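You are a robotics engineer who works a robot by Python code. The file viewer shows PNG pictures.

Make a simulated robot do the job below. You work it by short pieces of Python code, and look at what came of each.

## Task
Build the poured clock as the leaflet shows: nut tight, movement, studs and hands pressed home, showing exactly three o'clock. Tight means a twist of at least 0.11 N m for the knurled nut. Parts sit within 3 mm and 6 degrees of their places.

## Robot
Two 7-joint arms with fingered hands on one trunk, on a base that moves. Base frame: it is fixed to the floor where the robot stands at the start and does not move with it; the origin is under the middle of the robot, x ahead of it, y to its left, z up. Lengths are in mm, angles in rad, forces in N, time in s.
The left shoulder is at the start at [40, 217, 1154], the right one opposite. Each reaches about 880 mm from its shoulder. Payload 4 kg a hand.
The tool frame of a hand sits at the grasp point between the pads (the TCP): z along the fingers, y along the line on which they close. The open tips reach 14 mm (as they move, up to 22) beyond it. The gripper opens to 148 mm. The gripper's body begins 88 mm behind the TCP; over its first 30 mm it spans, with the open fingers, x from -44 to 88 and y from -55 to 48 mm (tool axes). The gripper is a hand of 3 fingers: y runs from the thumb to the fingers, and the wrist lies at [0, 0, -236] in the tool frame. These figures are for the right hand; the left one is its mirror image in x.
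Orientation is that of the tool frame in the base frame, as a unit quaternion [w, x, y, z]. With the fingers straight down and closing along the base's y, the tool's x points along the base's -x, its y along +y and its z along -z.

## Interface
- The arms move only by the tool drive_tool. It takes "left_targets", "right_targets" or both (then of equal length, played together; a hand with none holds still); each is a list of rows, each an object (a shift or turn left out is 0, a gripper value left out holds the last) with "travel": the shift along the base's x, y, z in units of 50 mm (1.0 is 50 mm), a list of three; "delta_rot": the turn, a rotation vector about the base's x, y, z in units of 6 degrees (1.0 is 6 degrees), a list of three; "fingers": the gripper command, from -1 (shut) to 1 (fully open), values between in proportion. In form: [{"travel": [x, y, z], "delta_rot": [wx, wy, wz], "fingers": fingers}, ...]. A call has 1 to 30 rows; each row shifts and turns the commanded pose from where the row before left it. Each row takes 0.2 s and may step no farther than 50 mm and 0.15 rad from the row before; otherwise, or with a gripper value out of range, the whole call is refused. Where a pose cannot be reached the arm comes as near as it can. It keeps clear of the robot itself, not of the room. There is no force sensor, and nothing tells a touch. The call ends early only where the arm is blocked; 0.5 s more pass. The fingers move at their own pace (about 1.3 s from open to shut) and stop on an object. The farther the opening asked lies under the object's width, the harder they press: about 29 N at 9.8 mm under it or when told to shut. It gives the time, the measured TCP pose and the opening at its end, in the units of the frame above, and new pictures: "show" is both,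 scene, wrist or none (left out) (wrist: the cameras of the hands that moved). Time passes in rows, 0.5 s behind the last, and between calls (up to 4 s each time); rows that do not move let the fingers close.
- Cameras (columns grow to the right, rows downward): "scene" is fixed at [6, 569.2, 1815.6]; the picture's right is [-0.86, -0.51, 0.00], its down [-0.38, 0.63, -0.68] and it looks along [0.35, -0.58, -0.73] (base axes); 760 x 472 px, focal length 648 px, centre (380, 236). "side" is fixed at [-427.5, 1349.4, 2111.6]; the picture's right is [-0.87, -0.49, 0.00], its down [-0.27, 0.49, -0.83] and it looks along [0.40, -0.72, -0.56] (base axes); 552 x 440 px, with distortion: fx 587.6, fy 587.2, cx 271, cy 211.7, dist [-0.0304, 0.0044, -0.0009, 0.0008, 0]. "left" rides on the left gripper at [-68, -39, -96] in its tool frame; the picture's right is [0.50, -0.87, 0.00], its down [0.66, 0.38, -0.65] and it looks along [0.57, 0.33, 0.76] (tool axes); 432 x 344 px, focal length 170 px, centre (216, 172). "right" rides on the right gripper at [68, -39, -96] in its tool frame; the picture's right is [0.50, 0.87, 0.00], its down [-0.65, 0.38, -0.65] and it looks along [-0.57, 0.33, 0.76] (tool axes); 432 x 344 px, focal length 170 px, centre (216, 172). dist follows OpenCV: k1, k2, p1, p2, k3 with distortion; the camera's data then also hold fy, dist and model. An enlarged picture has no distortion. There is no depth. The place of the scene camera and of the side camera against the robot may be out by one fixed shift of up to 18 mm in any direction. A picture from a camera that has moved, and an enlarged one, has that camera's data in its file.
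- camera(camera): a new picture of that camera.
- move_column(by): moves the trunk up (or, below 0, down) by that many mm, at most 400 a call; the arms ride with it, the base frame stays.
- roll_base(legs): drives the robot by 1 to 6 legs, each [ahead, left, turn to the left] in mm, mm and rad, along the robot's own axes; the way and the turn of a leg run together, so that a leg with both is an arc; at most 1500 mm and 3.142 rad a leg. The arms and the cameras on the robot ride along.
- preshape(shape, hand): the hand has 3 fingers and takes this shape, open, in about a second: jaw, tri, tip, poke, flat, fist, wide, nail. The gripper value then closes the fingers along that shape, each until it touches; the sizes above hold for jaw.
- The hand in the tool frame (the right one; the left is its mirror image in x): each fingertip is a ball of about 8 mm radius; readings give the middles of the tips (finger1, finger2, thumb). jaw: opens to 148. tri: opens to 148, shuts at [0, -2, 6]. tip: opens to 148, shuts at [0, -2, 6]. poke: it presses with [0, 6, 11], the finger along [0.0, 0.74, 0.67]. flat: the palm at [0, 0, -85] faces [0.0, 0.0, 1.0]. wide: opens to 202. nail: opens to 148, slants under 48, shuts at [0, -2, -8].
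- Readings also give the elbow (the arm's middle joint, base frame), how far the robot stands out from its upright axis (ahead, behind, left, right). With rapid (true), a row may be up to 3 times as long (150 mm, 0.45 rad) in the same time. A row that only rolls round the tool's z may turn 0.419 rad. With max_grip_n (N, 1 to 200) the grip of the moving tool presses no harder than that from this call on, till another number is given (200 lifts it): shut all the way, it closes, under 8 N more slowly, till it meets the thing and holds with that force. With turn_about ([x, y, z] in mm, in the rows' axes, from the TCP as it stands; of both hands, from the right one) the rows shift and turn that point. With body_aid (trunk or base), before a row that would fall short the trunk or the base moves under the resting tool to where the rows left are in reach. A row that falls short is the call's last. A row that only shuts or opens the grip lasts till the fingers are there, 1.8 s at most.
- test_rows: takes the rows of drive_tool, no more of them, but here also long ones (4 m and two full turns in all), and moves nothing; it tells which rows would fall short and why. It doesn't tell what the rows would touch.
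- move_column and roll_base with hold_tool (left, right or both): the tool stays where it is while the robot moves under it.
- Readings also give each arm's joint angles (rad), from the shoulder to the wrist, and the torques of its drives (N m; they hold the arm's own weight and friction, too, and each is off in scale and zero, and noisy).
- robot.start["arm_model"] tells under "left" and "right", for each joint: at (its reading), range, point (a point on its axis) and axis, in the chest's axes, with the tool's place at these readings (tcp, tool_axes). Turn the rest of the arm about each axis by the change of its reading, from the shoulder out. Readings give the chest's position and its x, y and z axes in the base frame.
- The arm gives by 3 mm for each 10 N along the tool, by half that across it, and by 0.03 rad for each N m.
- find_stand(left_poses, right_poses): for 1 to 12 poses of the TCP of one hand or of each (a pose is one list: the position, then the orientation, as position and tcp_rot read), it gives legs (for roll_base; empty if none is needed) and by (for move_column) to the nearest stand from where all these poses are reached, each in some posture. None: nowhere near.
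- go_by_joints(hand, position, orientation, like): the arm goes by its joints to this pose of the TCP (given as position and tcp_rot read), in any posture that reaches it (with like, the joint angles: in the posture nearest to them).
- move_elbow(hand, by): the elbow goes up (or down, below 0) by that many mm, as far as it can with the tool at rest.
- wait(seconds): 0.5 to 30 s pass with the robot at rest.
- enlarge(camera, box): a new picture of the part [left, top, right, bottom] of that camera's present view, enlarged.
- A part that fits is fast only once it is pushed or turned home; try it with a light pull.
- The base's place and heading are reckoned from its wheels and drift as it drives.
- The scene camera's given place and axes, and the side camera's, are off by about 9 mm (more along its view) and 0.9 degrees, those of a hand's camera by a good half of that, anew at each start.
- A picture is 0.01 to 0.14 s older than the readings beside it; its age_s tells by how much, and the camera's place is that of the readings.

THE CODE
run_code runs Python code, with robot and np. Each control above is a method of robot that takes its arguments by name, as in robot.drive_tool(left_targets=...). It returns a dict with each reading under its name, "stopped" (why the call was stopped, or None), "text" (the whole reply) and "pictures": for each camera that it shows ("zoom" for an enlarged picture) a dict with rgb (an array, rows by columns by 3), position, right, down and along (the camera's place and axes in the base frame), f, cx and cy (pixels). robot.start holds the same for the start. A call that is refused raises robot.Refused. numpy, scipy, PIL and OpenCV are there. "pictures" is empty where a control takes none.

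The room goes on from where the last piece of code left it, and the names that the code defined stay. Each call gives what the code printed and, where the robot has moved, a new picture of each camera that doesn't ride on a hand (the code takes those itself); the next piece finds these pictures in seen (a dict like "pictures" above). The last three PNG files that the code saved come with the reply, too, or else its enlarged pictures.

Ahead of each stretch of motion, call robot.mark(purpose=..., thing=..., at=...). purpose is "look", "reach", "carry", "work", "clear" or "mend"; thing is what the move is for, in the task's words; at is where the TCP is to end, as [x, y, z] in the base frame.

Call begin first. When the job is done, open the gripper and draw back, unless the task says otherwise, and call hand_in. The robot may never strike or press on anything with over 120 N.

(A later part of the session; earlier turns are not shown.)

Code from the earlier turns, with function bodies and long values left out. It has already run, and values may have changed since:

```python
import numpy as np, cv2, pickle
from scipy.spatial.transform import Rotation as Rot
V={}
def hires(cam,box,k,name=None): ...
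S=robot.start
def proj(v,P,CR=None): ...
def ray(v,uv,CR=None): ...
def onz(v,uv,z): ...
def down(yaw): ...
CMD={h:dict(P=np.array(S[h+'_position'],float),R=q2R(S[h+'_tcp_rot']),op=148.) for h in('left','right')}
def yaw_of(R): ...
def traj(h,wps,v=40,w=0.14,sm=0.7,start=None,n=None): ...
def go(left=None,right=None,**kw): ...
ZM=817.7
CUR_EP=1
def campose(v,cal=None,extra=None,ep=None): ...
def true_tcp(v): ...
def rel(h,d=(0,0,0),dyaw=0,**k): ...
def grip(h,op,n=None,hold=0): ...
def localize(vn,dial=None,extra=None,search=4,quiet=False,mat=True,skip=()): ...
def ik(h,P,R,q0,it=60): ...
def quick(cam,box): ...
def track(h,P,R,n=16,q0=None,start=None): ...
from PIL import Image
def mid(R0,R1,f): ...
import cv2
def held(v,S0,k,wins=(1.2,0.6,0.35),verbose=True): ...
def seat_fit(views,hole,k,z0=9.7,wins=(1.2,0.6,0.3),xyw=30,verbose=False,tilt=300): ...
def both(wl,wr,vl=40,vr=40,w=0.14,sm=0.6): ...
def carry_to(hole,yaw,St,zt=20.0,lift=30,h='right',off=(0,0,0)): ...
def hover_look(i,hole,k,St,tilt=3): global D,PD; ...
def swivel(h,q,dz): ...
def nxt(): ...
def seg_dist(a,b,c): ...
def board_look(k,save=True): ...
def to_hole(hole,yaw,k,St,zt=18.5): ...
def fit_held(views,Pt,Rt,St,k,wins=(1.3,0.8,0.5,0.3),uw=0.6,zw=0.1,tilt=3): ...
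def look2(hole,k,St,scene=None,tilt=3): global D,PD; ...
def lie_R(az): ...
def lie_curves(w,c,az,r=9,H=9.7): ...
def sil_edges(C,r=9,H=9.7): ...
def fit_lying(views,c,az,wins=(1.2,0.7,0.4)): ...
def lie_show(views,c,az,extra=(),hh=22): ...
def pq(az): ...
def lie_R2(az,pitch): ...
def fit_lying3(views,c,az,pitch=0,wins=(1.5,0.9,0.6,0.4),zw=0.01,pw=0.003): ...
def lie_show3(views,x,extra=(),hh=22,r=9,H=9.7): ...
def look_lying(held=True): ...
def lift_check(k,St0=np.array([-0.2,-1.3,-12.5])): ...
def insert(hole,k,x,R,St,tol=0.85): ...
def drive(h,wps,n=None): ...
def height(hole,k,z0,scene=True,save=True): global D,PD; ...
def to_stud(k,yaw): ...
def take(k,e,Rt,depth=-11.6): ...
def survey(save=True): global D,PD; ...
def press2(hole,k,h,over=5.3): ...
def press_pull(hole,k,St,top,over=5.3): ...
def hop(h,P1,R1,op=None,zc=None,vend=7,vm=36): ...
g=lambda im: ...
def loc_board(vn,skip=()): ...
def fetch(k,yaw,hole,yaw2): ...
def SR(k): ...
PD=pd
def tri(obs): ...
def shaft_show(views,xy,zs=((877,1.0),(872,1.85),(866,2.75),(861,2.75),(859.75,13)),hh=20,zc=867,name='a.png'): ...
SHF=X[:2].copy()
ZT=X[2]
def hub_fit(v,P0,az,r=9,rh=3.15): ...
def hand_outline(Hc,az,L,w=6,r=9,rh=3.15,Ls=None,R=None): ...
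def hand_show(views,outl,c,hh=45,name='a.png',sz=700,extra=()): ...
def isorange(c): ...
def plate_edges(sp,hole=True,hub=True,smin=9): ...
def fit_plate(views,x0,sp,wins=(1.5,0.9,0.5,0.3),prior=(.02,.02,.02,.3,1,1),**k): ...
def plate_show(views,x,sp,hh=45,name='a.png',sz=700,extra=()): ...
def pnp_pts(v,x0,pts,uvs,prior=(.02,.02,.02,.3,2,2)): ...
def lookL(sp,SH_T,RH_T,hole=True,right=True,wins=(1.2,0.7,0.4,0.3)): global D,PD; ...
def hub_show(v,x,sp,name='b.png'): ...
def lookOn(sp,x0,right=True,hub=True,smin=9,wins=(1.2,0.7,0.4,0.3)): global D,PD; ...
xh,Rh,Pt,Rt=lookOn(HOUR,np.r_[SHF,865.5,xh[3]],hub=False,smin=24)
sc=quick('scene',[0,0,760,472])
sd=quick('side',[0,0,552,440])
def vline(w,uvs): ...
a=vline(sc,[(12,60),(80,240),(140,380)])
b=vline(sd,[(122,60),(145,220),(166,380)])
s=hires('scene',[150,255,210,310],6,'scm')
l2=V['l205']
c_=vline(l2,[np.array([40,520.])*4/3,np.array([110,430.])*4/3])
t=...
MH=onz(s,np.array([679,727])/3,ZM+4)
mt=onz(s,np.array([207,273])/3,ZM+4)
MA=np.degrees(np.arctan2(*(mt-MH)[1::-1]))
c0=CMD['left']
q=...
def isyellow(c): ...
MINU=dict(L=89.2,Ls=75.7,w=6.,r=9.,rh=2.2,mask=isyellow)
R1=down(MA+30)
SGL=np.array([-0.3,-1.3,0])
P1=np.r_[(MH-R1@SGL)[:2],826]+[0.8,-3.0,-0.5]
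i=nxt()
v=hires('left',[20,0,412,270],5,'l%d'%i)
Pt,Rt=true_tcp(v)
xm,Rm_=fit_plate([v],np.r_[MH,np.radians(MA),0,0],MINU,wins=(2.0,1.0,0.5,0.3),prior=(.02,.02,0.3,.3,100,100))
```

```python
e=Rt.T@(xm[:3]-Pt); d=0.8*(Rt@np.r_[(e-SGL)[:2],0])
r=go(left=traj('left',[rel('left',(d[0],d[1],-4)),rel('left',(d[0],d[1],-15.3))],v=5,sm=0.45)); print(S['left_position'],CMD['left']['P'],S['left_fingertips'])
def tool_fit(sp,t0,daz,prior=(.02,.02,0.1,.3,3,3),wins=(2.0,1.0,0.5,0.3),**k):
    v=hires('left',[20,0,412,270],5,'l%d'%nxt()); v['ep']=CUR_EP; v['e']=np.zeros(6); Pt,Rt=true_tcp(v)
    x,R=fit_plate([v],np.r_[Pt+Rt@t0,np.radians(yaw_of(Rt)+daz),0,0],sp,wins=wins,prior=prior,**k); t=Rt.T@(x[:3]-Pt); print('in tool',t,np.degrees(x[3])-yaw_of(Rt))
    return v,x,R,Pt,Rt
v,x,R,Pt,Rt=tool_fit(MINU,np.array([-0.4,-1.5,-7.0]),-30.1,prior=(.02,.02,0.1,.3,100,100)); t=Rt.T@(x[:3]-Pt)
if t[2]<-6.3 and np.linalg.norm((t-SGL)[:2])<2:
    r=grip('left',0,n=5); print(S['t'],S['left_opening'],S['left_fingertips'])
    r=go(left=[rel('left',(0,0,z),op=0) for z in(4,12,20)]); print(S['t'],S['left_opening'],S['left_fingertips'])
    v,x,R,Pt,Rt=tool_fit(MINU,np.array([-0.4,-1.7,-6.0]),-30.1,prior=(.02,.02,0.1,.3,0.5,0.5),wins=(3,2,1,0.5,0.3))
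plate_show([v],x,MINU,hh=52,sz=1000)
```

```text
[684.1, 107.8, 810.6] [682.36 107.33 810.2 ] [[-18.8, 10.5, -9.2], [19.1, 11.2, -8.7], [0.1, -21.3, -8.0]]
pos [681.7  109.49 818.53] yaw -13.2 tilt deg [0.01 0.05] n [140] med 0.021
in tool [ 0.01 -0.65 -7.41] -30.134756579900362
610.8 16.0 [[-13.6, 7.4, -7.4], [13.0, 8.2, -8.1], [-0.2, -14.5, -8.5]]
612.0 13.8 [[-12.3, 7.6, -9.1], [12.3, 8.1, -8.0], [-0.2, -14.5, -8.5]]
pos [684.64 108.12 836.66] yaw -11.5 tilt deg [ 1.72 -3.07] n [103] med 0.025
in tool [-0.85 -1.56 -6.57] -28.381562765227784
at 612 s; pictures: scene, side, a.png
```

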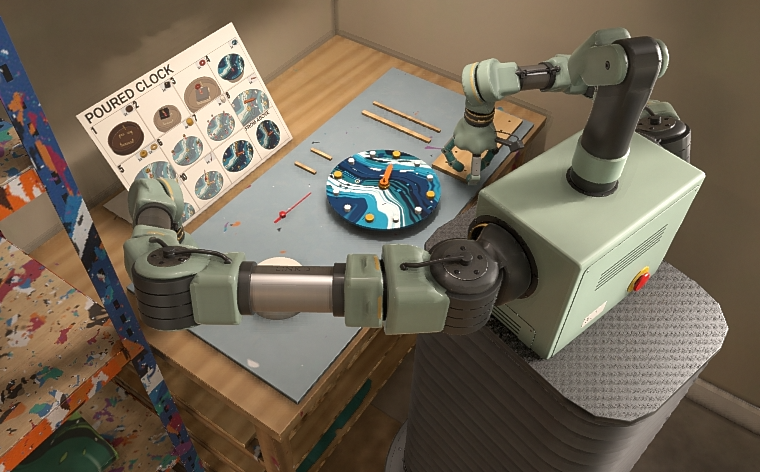

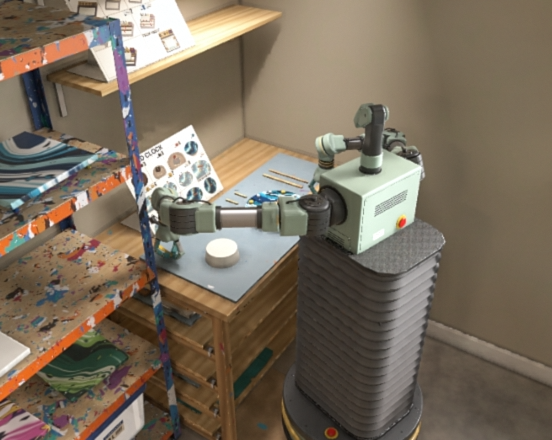

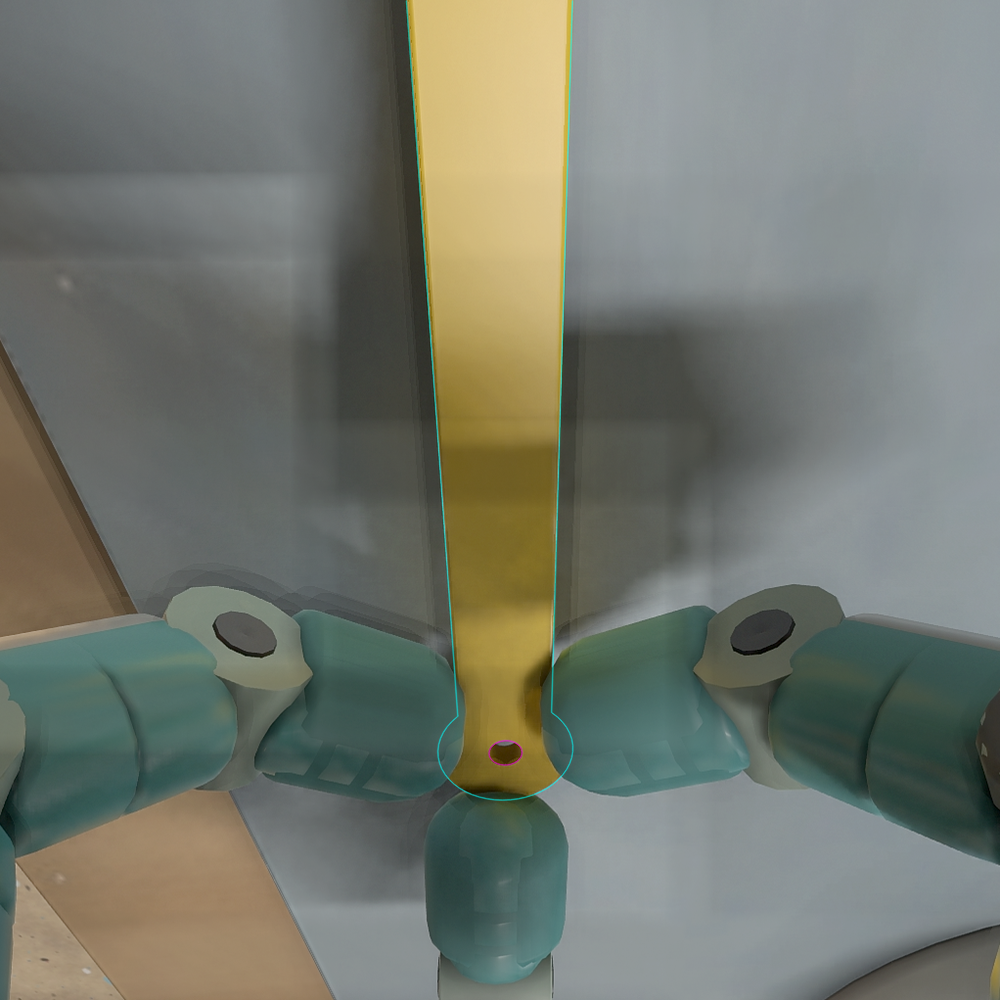

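```python
SH_T=Rt.T@(x[:3]-Pt); RH_T=Rt.T@R
LOFF=np.array([0.3,-1.3,0.4])
daz=np.degrees(x[3])-yaw_of(Rt); print('daz',daz, 'SH_T',SH_T)
R1=down(np.degrees(PD[3])-daz) if False else None
import inspect
print(down(0), down(30), yaw_of(down(30)))
print(np.degrees(PD[3]))
print(S['left_joint angles'], S['left_elbow'] if 'left_elbow' in S else [k for k in S.keys()])
```

```text
daz -28.381562765227784 SH_T [-0.85 -1.56 -6.57]
[[-1.  0.  0.]
 [ 0.  1.  0.]
 [ 0.  0. -1.]] [[-0.87 -0.5   0.  ]
 [-0.5   0.87  0.  ]
 [ 0.    0.   -1.  ]] 29.999999999999996
14.217911474520978
[1.632, 0.986, -1.969, 1.41, -1.888, 1.452, -0.939] [465.5, 279.0, 1158.6]
at 612 s; pictures: none, as the robot has not moved
```

```python
R1=down(np.degrees(PD[3])-daz); P1=np.r_[SHF,ZT+9]-R1@SH_T+LOFF; print(P1)
c=CMD['left']; P0=c['P']; u=np.r_[(P1-P0)[:2],0]; u/=np.linalg.norm(u)
w=[dict(P=P0+[0,0,14],v=14),dict(P=np.r_[P0[:2],872]+u*10,R=mid(c['R'],R1,0.02),v=28),dict(P=np.r_[P0[:2],896]+u*60,R=mid(c['R'],R1,0.12),v=36),dict(P=np.r_[P1[:2],896]-u*16,R=mid(c['R'],R1,0.97),v=40),dict(P=P1+[0,0,6],R=R1,v=15),dict(P=P1,v=7)]
t=traj('left',w,sm=0.6)
for a in t: a['op']=0
print(len(t))
robot.mark(purpose='carry',thing='yellow minute hand',at=[float(q) for q in P1])
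r=go(left=t); print(r['stopped'], S['left_joint angles'], S['left_opening'] if 'left_opening' in S else '')
x,R,Pt,Rt=lookL(MINU,SH_T,RH_T)
```

```text
[ 495.32 -321.86  880.16]
18
None [1.628, 0.103, -1.766, 1.477, -1.997, 1.648, 0.393] 0.0
dial [ 497.09 -320.58  850.47] [14.19 -0.   -0.01] [11]
l218 n 23 med 0.06 max 1.05 e [-0.98 -1.13 -0.4   0.78  0.88  0.6 ]
cmd-true [ 0.33 -0.78  0.41]
pos [ 496.38 -318.87  886.32] yaw 7.9 tilt deg [ 3.05 -2.09] n [3] med 0.026
hub top - shaft [-0.32  2.27] z 886.32 angle from 12: 6.34 in tool [-2.52  0.69 -6.57]
at 616 s; pictures: scene, side, a.png
```

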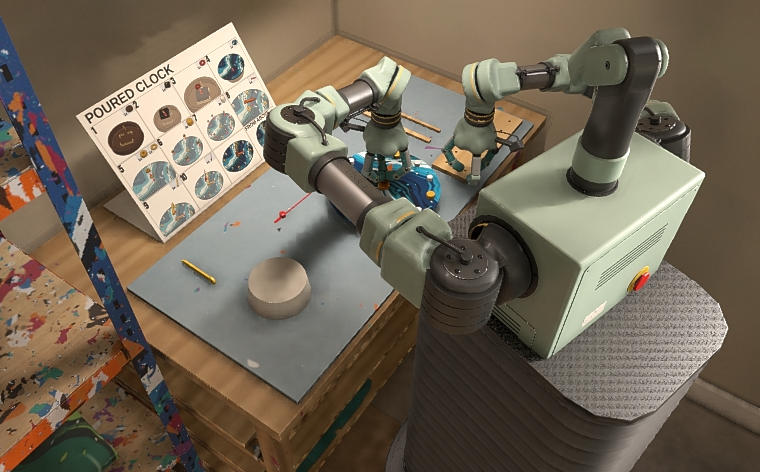

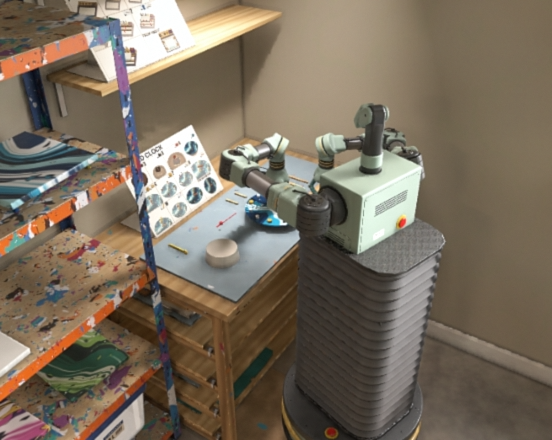

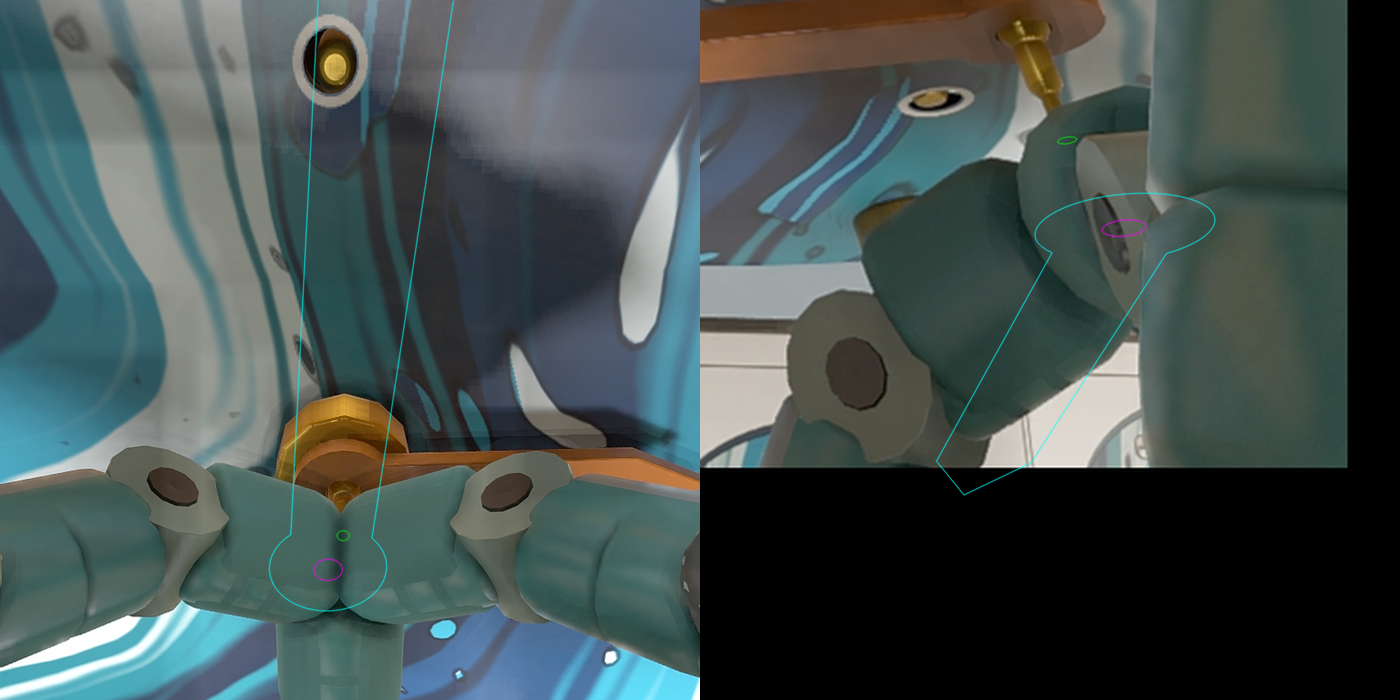

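```python
s=hires('scene',[150,225,260,315],6,'scm')
print(proj(s,np.array([684.6,108.1,818])))
Image.fromarray(s['rgb'] if 'rgb' in s else s['im']).save('a.png')
print(s.keys())
```

```text
[223.   414.08]
dict_keys(['cam', 'rgb', 'f', 'cx', 'cy', 'C', 'R'])
at 616 s; pictures: a.png
```

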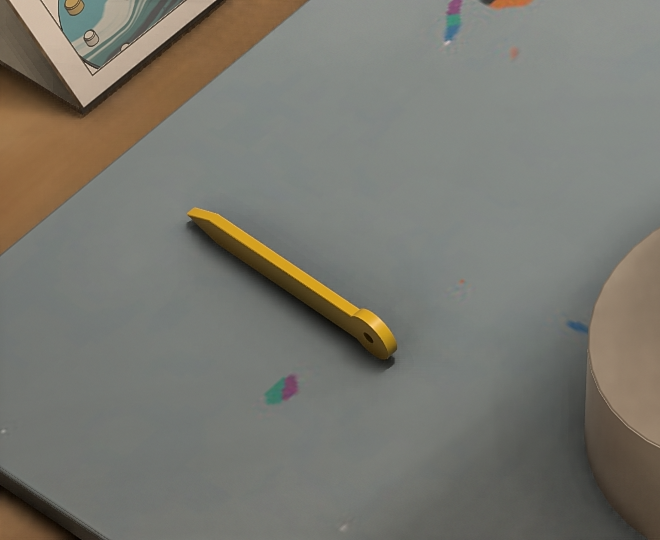

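```python
names=[k for k in globals() if isinstance(globals()[k],dict) and any(str(q).startswith('l21') for q in globals()[k].keys())]
print(names)
VV=globals()[names[0]]
print([k for k in VV.keys()][-30:])
for nm,uv in dict(tip=(190,213),hole=(369,338),hubtop=(372,313),hubbot=(387,358)).items():
    print(nm,[ (z,np.round(onz(s,uv,z),1)) for z in (814,820,823,832)])
```

```text
['V']
['r206', 'sc206', 'l207', 'l208', 'l209', 'l206', 'sc207', 'r207', 'sc208', 'r208', 'sc209', 'l210', 'sc210', 'r210', 'l211', 'sc211', 'r211', 'l212', 'sc212', 'r212', 'l213', 'r213', 'scm', 'l214', 'sv215', 'l216', 'l217', 'l218', 'sc218', 'r218']
tip [(814, array([754.4,  47.8, 814. ])), (820, array([749.9,  50.9, 820. ])), (823, array([747.6,  52.5, 823. ])), (832, array([740.9,  57.3, 832. ]))]
hole [(814, array([667.9,  57.7, 814. ])), (820, array([663.9,  60.8, 820. ])), (823, array([661.9,  62.4, 823. ])), (832, array([655.9,  67. , 832. ]))]
hubtop [(814, array([673.9,  49.1, 814. ])), (820, array([669.9,  52.3, 820. ])), (823, array([667.9,  53.8, 823. ])), (832, array([661.8,  58.6, 832. ]))]
hubbot [(814, array([657.4,  61.1, 814. ])), (820, array([653.5,  64.1, 820. ])), (823, array([651.5,  65.7, 823. ])), (832, array([645.6,  70.3, 832. ]))]
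at 616 s; pictures: none, as the robot has not moved
```

```python
ims=[]
for k in ['l214','l216','l217']:
    im=V[k]['rgb']; print(k,im.shape); ims.append(cv2.resize(im,(900,int(900*im.shape[0]/im.shape[1]))))
Image.fromarray(np.vstack(ims[1:])).save('a.png')
Image.fromarray(V['l217']['rgb']).save('b.png')
z=hires('scene',[172,250,232,298],6,'scm2'); Image.fromarray(cv2.resize(z['rgb'],None,fx=3,fy=3,interpolation=cv2.INTER_CUBIC)).save('c.png')
```

```text
l214 (1350, 1960, 3)
l216 (1350, 1960, 3)
l217 (1350, 1960, 3)
at 616 s; pictures: a.png, b.png, c.png
```

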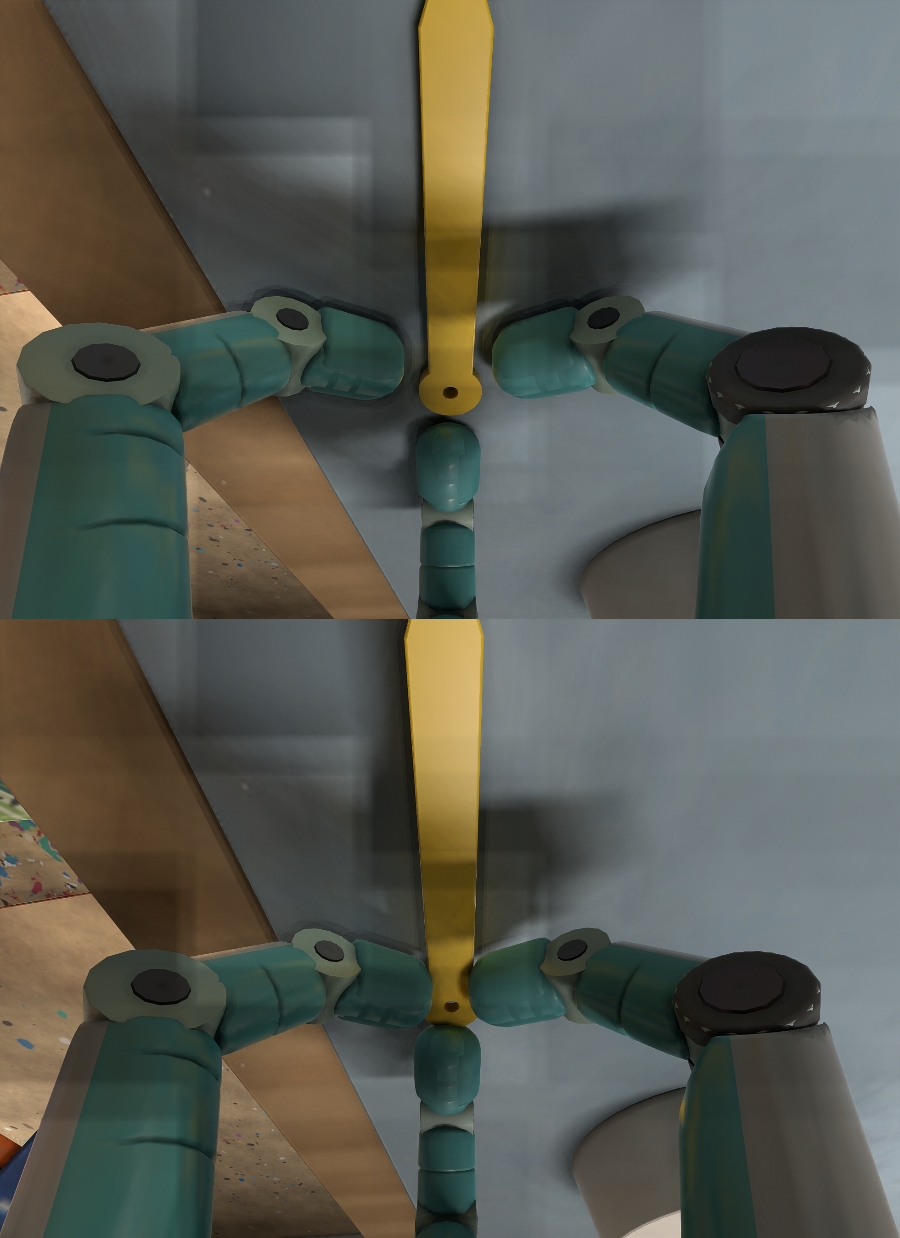

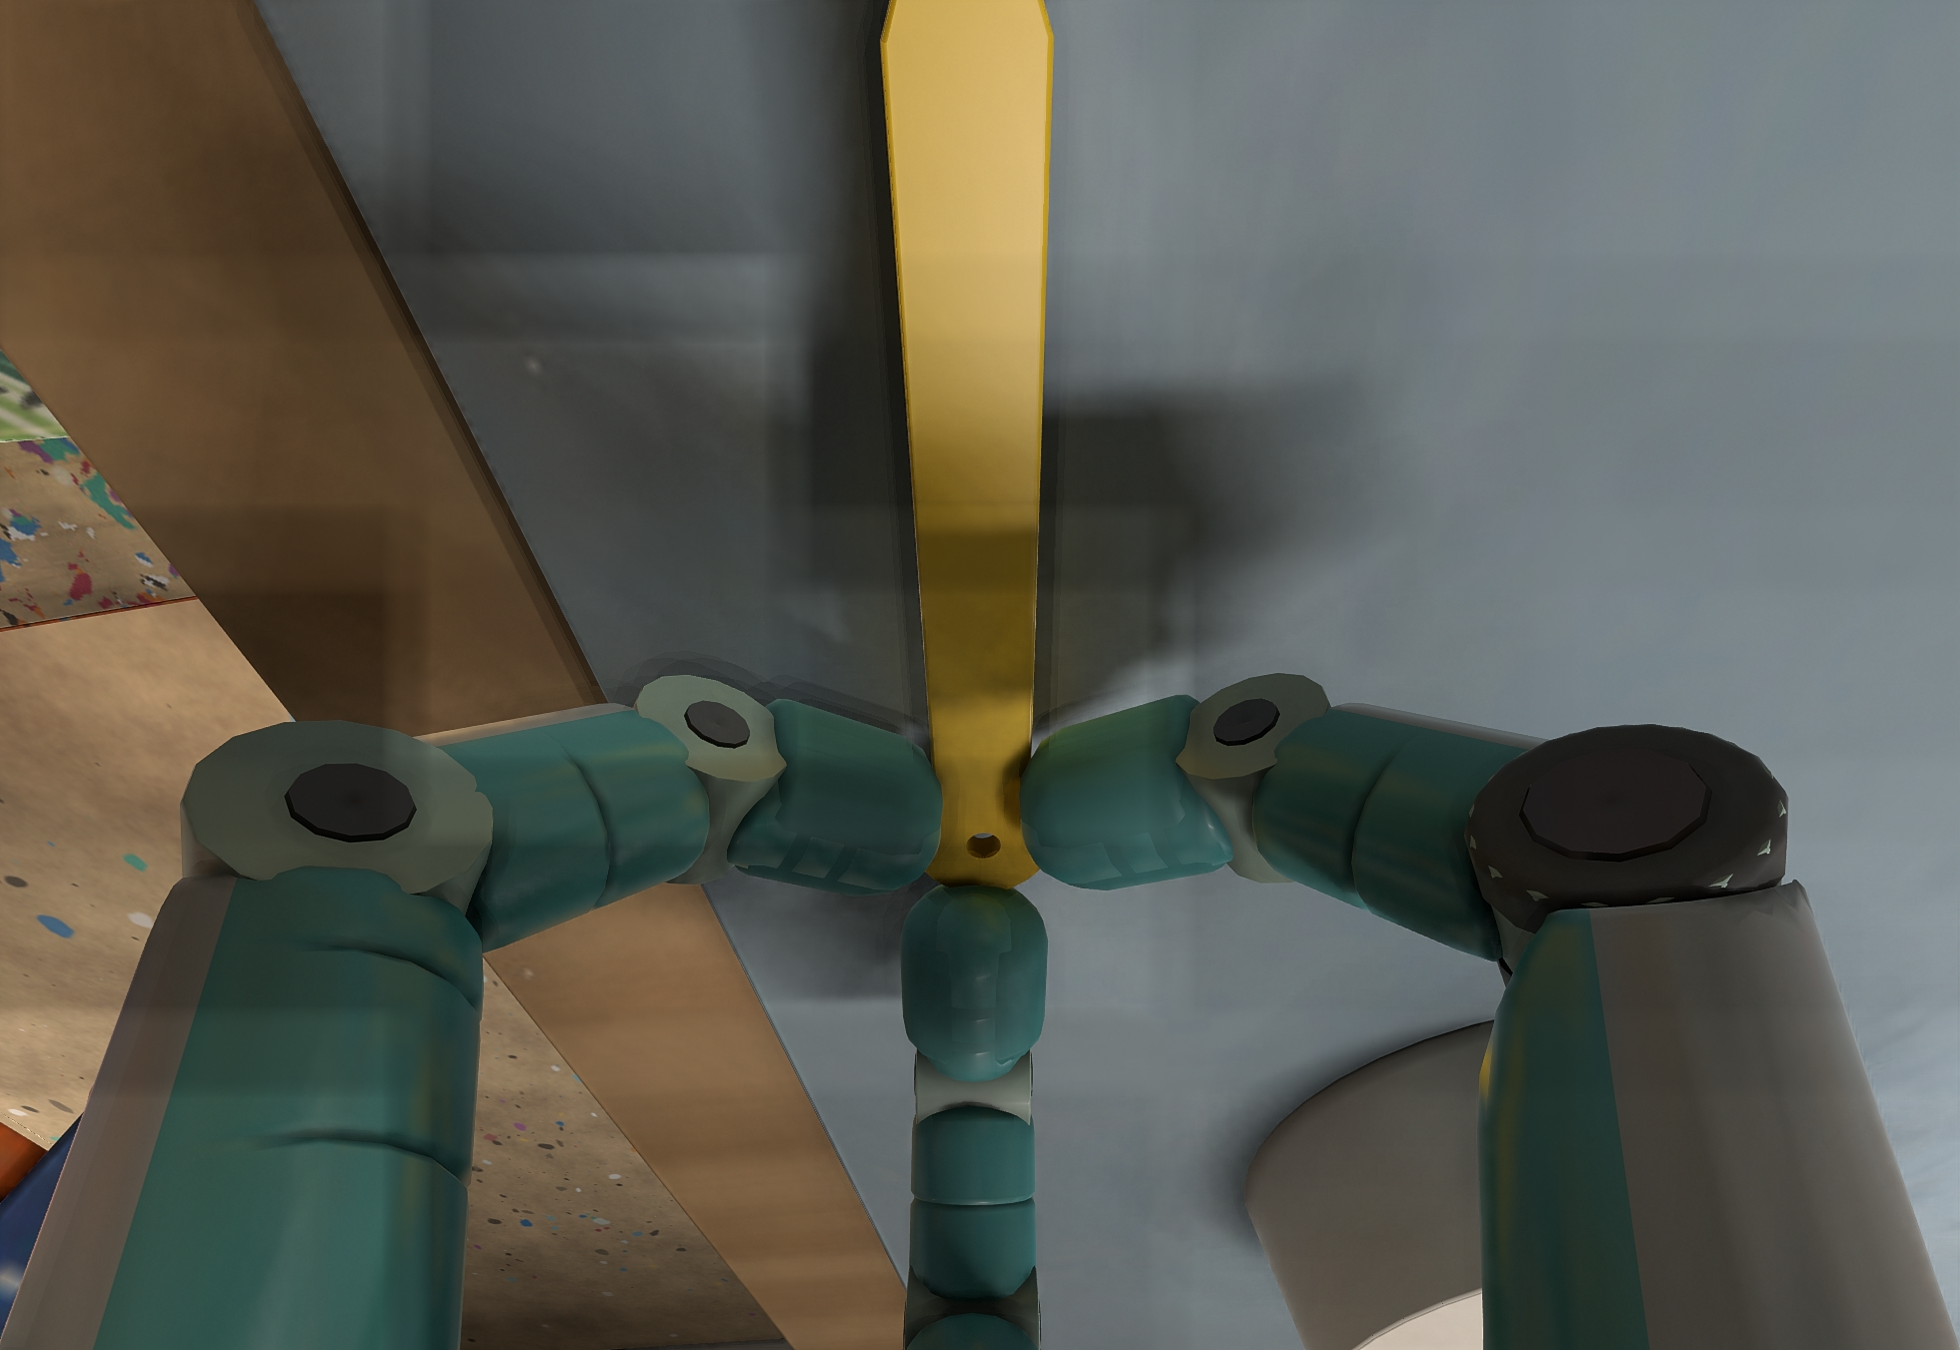

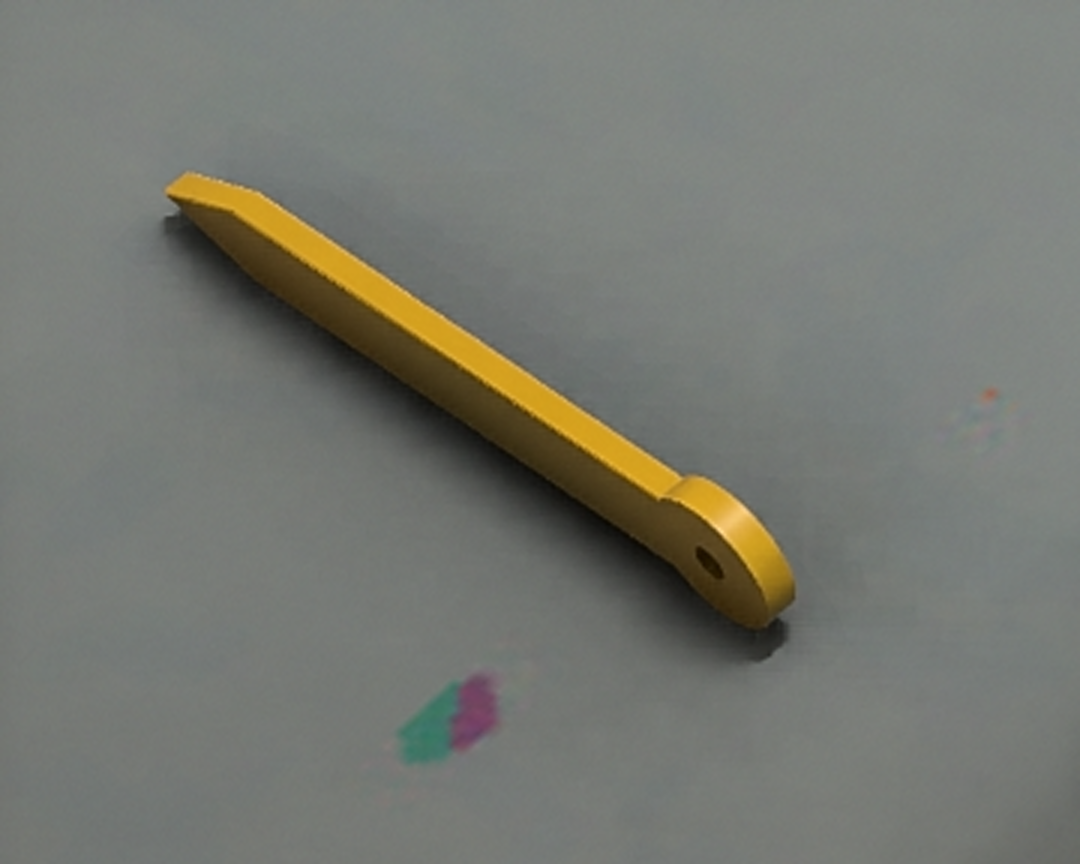

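```python
def rectify(v,c,R,xr=(-12,93),yr=(-11,11),ppm=16):
    xs=np.arange(xr[0],xr[1],1/ppm); ys=np.arange(yr[1],yr[0],-1/ppm)
    X,Y=np.meshgrid(xs,ys); P=c+X[...,None]*R[:,0]+Y[...,None]*R[:,1]
    uv=proj(v,P.reshape(-1,3)).reshape(X.shape+(2,)).astype(np.float32)
    return cv2.remap(v['rgb'],uv[...,0],uv[...,1],cv2.INTER_CUBIC)
X217=np.array([684.64,108.12,836.66,np.radians(-11.6),0.03,-0.05])
x217,R217=fit_plate([V['l217']],X217,MINU,wins=(1.2,0.7,0.4,0.3),prior=(.02,.02,0.1,.3,3,3))
a=rectify(V['l217'],x217[:3],R217)
x216,R216=fit_plate([V['l216']],np.array([684.6,108.1,818,np.radians(-11.6),0,0]),MINU,wins=(3,2,1.2,0.7,0.4,0.3),prior=(.02,.02,0.1,.3,30,30))
b=rectify(V['l216'],x216[:3],R216)
def enh(im,s1=1.5,s2=25,g=12):
    L=np.log(im.astype(np.float32)[...,:2].mean(2)+5); m=((im[...,0].astype(float)-im[...,2])>40).astype(np.float32); m=cv2.erode(m,np.ones((15,15)))
    lo=cv2.GaussianBlur(L*m,(0,0),s2)/(cv2.GaussianBlur(m,(0,0),s2)+1e-4); hi=cv2.GaussianBlur(L*m,(0,0),s1)/(cv2.GaussianBlur(m,(0,0),s1)+1e-4)
    return np.repeat(np.clip(128+(hi-lo)*m*g*255,0,255).astype(np.uint8)[...,None],3,2)
Image.fromarray(np.vstack([a,enh(a),b,enh(b)])).save('a.png')
```

```text
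pos [684.63 108.12 836.66] yaw -11.5 tilt deg [ 1.57 -3.04] n [103] med 0.028
pos [681.78 109.47 818.61] yaw -13.2 tilt deg [0.03 0.36] n [140] med 0.021
at 616 s; pictures: a.png
```

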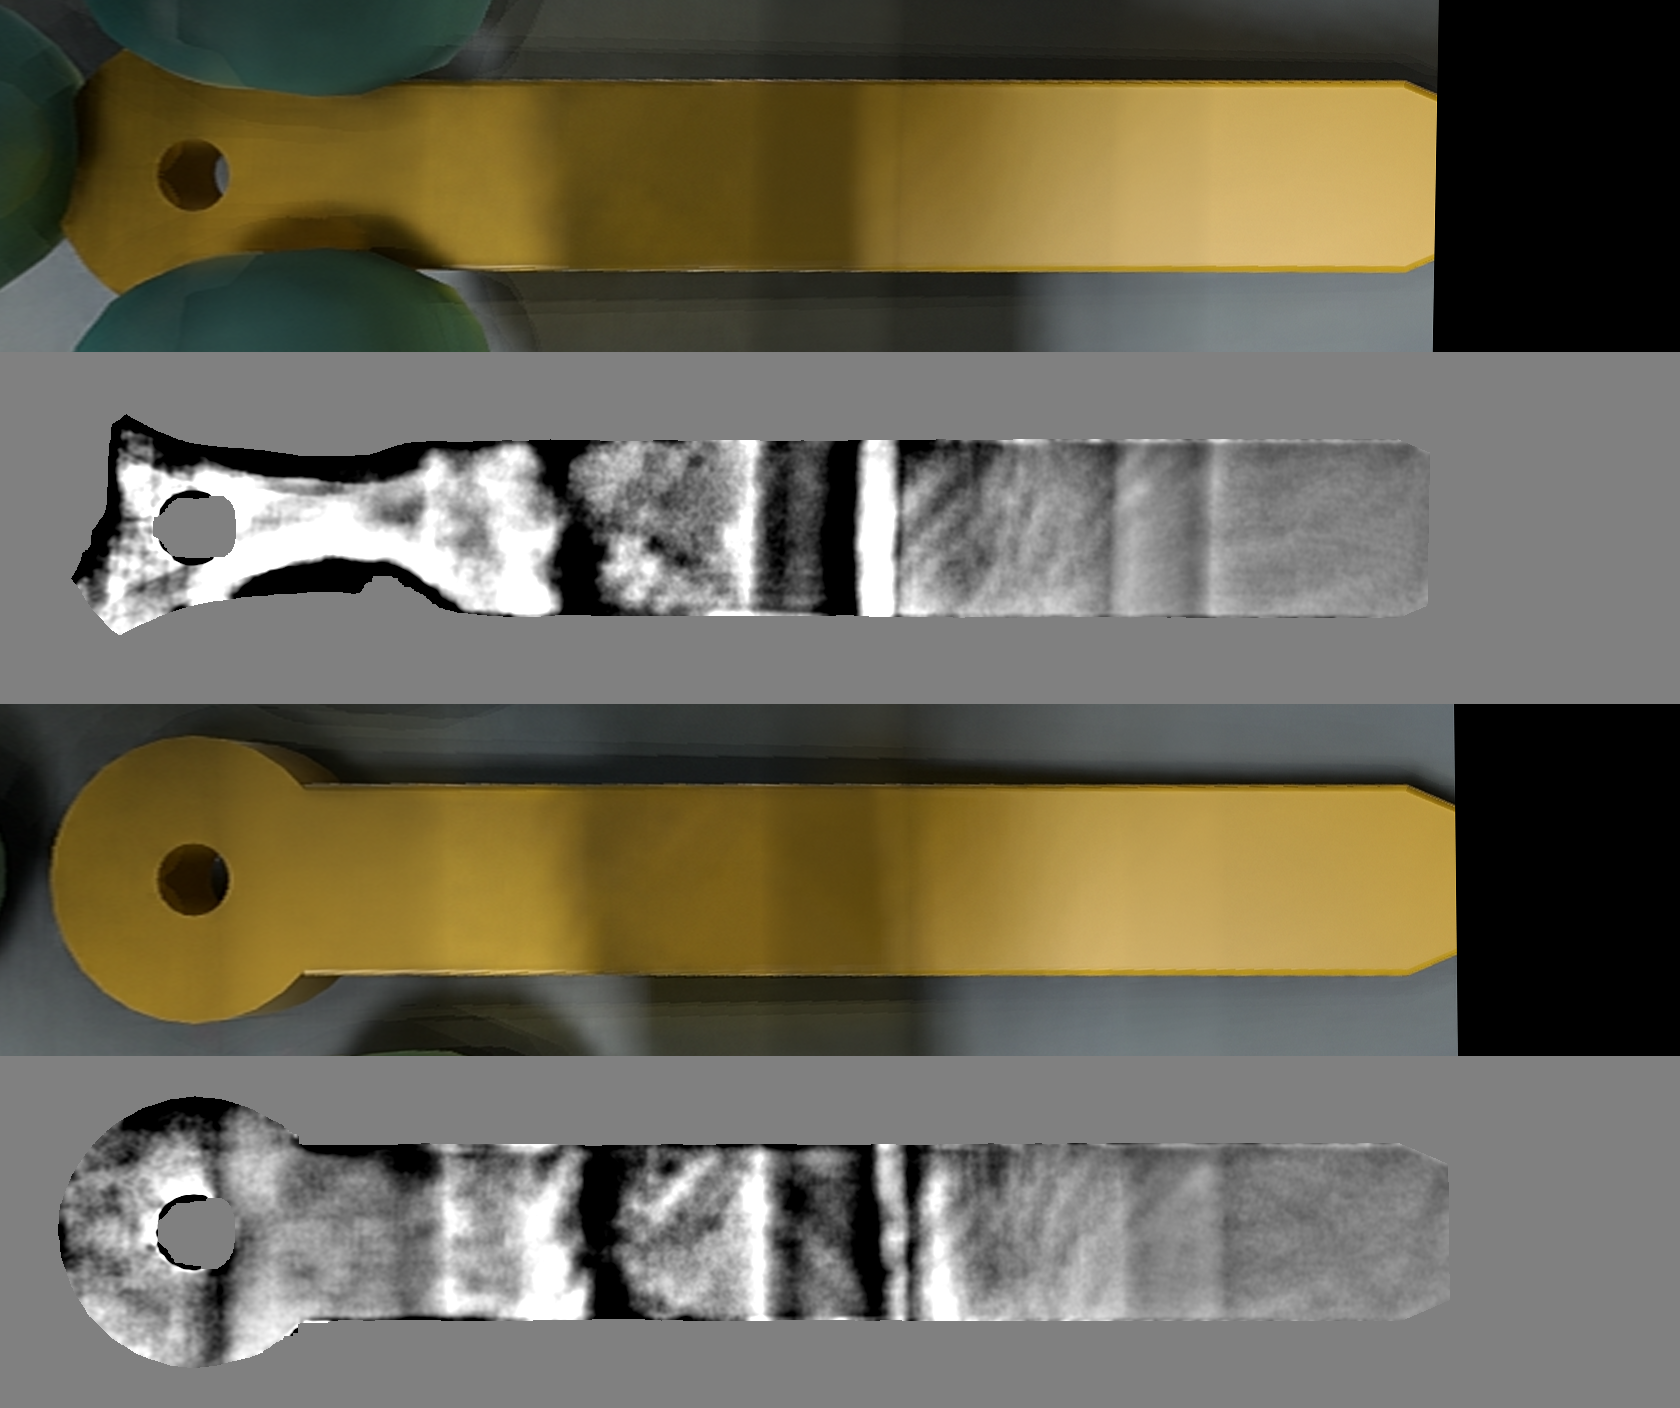

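```python
print([k for k in S.keys()])
for h in ['left','right']:
    P=np.array(S[h+'_position']); q=S[h+'_tcp_rot']; Rm=Rot.from_quat([q[1],q[2],q[3],q[0]]).as_matrix()
    for k in S:
        if k.startswith(h) and ('tip' in k or 'finger' in k or 'thumb' in k): print(k,S[k])
    print(h,P,S[h+'_opening'])
print(S['text'] if 'text' in S else '')
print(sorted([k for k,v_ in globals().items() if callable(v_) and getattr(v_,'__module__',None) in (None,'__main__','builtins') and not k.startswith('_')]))
```

```text
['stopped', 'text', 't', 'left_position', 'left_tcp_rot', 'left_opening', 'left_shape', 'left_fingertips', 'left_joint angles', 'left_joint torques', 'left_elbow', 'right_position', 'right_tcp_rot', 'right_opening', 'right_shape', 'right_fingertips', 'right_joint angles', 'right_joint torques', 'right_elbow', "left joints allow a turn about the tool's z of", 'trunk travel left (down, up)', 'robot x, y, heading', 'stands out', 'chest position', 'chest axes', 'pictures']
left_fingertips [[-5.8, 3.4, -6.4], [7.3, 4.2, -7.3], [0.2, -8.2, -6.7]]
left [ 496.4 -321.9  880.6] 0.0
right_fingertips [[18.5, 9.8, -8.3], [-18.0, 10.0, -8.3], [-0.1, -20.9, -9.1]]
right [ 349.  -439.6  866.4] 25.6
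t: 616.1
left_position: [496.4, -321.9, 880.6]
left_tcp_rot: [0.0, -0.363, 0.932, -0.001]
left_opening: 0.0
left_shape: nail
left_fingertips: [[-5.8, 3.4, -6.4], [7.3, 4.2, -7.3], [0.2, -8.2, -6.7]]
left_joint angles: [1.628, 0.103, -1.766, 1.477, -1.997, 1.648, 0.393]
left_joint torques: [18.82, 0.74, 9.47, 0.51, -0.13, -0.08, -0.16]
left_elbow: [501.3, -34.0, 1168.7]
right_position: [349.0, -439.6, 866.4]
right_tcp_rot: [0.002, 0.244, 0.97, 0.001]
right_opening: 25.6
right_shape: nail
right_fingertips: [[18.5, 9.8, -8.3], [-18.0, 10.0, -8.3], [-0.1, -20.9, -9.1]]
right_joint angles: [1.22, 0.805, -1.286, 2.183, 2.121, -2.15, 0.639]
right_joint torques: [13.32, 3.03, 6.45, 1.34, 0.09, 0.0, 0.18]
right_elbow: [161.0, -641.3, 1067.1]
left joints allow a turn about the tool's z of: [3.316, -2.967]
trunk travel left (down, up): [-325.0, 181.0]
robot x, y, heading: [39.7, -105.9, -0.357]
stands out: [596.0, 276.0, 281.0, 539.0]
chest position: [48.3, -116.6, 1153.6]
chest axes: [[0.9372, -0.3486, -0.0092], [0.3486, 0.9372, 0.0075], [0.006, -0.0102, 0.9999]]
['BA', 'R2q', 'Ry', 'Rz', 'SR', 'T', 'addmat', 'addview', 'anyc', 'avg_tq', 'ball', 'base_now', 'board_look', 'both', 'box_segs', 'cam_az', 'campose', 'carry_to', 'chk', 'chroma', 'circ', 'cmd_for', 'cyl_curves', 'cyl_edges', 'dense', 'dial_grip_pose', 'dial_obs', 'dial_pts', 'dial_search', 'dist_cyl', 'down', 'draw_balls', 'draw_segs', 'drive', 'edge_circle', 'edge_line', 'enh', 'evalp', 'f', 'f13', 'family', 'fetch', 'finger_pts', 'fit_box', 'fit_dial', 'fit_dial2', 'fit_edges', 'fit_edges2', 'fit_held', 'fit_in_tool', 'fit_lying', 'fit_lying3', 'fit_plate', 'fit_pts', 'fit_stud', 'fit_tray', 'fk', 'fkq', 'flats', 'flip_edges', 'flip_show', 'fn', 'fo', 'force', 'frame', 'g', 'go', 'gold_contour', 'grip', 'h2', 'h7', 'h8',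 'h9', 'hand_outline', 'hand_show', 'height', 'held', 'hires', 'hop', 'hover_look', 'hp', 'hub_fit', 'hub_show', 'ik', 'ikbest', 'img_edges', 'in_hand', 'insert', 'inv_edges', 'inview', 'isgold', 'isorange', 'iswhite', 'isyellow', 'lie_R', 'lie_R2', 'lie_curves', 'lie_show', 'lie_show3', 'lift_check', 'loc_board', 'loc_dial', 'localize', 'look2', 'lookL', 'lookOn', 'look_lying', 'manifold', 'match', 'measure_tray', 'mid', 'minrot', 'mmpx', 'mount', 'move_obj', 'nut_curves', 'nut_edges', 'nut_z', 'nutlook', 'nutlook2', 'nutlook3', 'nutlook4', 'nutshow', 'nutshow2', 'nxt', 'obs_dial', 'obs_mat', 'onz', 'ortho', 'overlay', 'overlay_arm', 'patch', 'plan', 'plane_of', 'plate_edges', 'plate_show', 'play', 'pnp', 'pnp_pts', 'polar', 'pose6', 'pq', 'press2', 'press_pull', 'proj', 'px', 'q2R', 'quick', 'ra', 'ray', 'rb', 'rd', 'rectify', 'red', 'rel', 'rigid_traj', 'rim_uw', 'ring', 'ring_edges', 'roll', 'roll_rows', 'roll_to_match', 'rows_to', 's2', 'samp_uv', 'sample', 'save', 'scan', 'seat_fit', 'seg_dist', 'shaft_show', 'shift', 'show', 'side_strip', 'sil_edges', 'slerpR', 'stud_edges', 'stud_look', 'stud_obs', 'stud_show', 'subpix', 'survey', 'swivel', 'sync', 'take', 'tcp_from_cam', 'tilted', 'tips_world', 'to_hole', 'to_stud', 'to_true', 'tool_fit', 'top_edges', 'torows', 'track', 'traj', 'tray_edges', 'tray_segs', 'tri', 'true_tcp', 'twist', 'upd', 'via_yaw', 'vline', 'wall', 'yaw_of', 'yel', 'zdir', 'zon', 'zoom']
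at 616 s; pictures: none, as the robot has not moved
```

```python
ks=[k for k in V if k[0]=='l' and k[1:].isdigit() and 200<=int(k[1:])<=217]; print(ks)
ims=[]
for k in ks:
    im=V[k]['rgb']
    if im.shape[:2]==(1350,1960):
        c_=im[620:1020,780:1180].copy(); cv2.putText(c_,k,(5,25),0,0.9,(255,255,255),2); ims.append(c_)
while len(ims)%4: ims.append(np.zeros_like(ims[0]))
g_=np.vstack([np.hstack(ims[i:i+4]) for i in range(0,len(ims),4)])
Image.fromarray((255*(g_/255.)**0.7).astype(np.uint8)).save('a.png')
ims=[cv2.resize(V[k]['rgb'],(720,576)) for k in ['r208','r210','r211','r218'] if k in V]
Image.fromarray(np.vstack([np.hstack(ims[:2]),np.hstack(ims[2:4])])[::-1,::-1]).save('b.png')
```

```text
['l205', 'l207', 'l208', 'l209', 'l206', 'l210', 'l211', 'l212', 'l213', 'l214', 'l216', 'l217']
at 616 s; pictures: a.png, b.png
```

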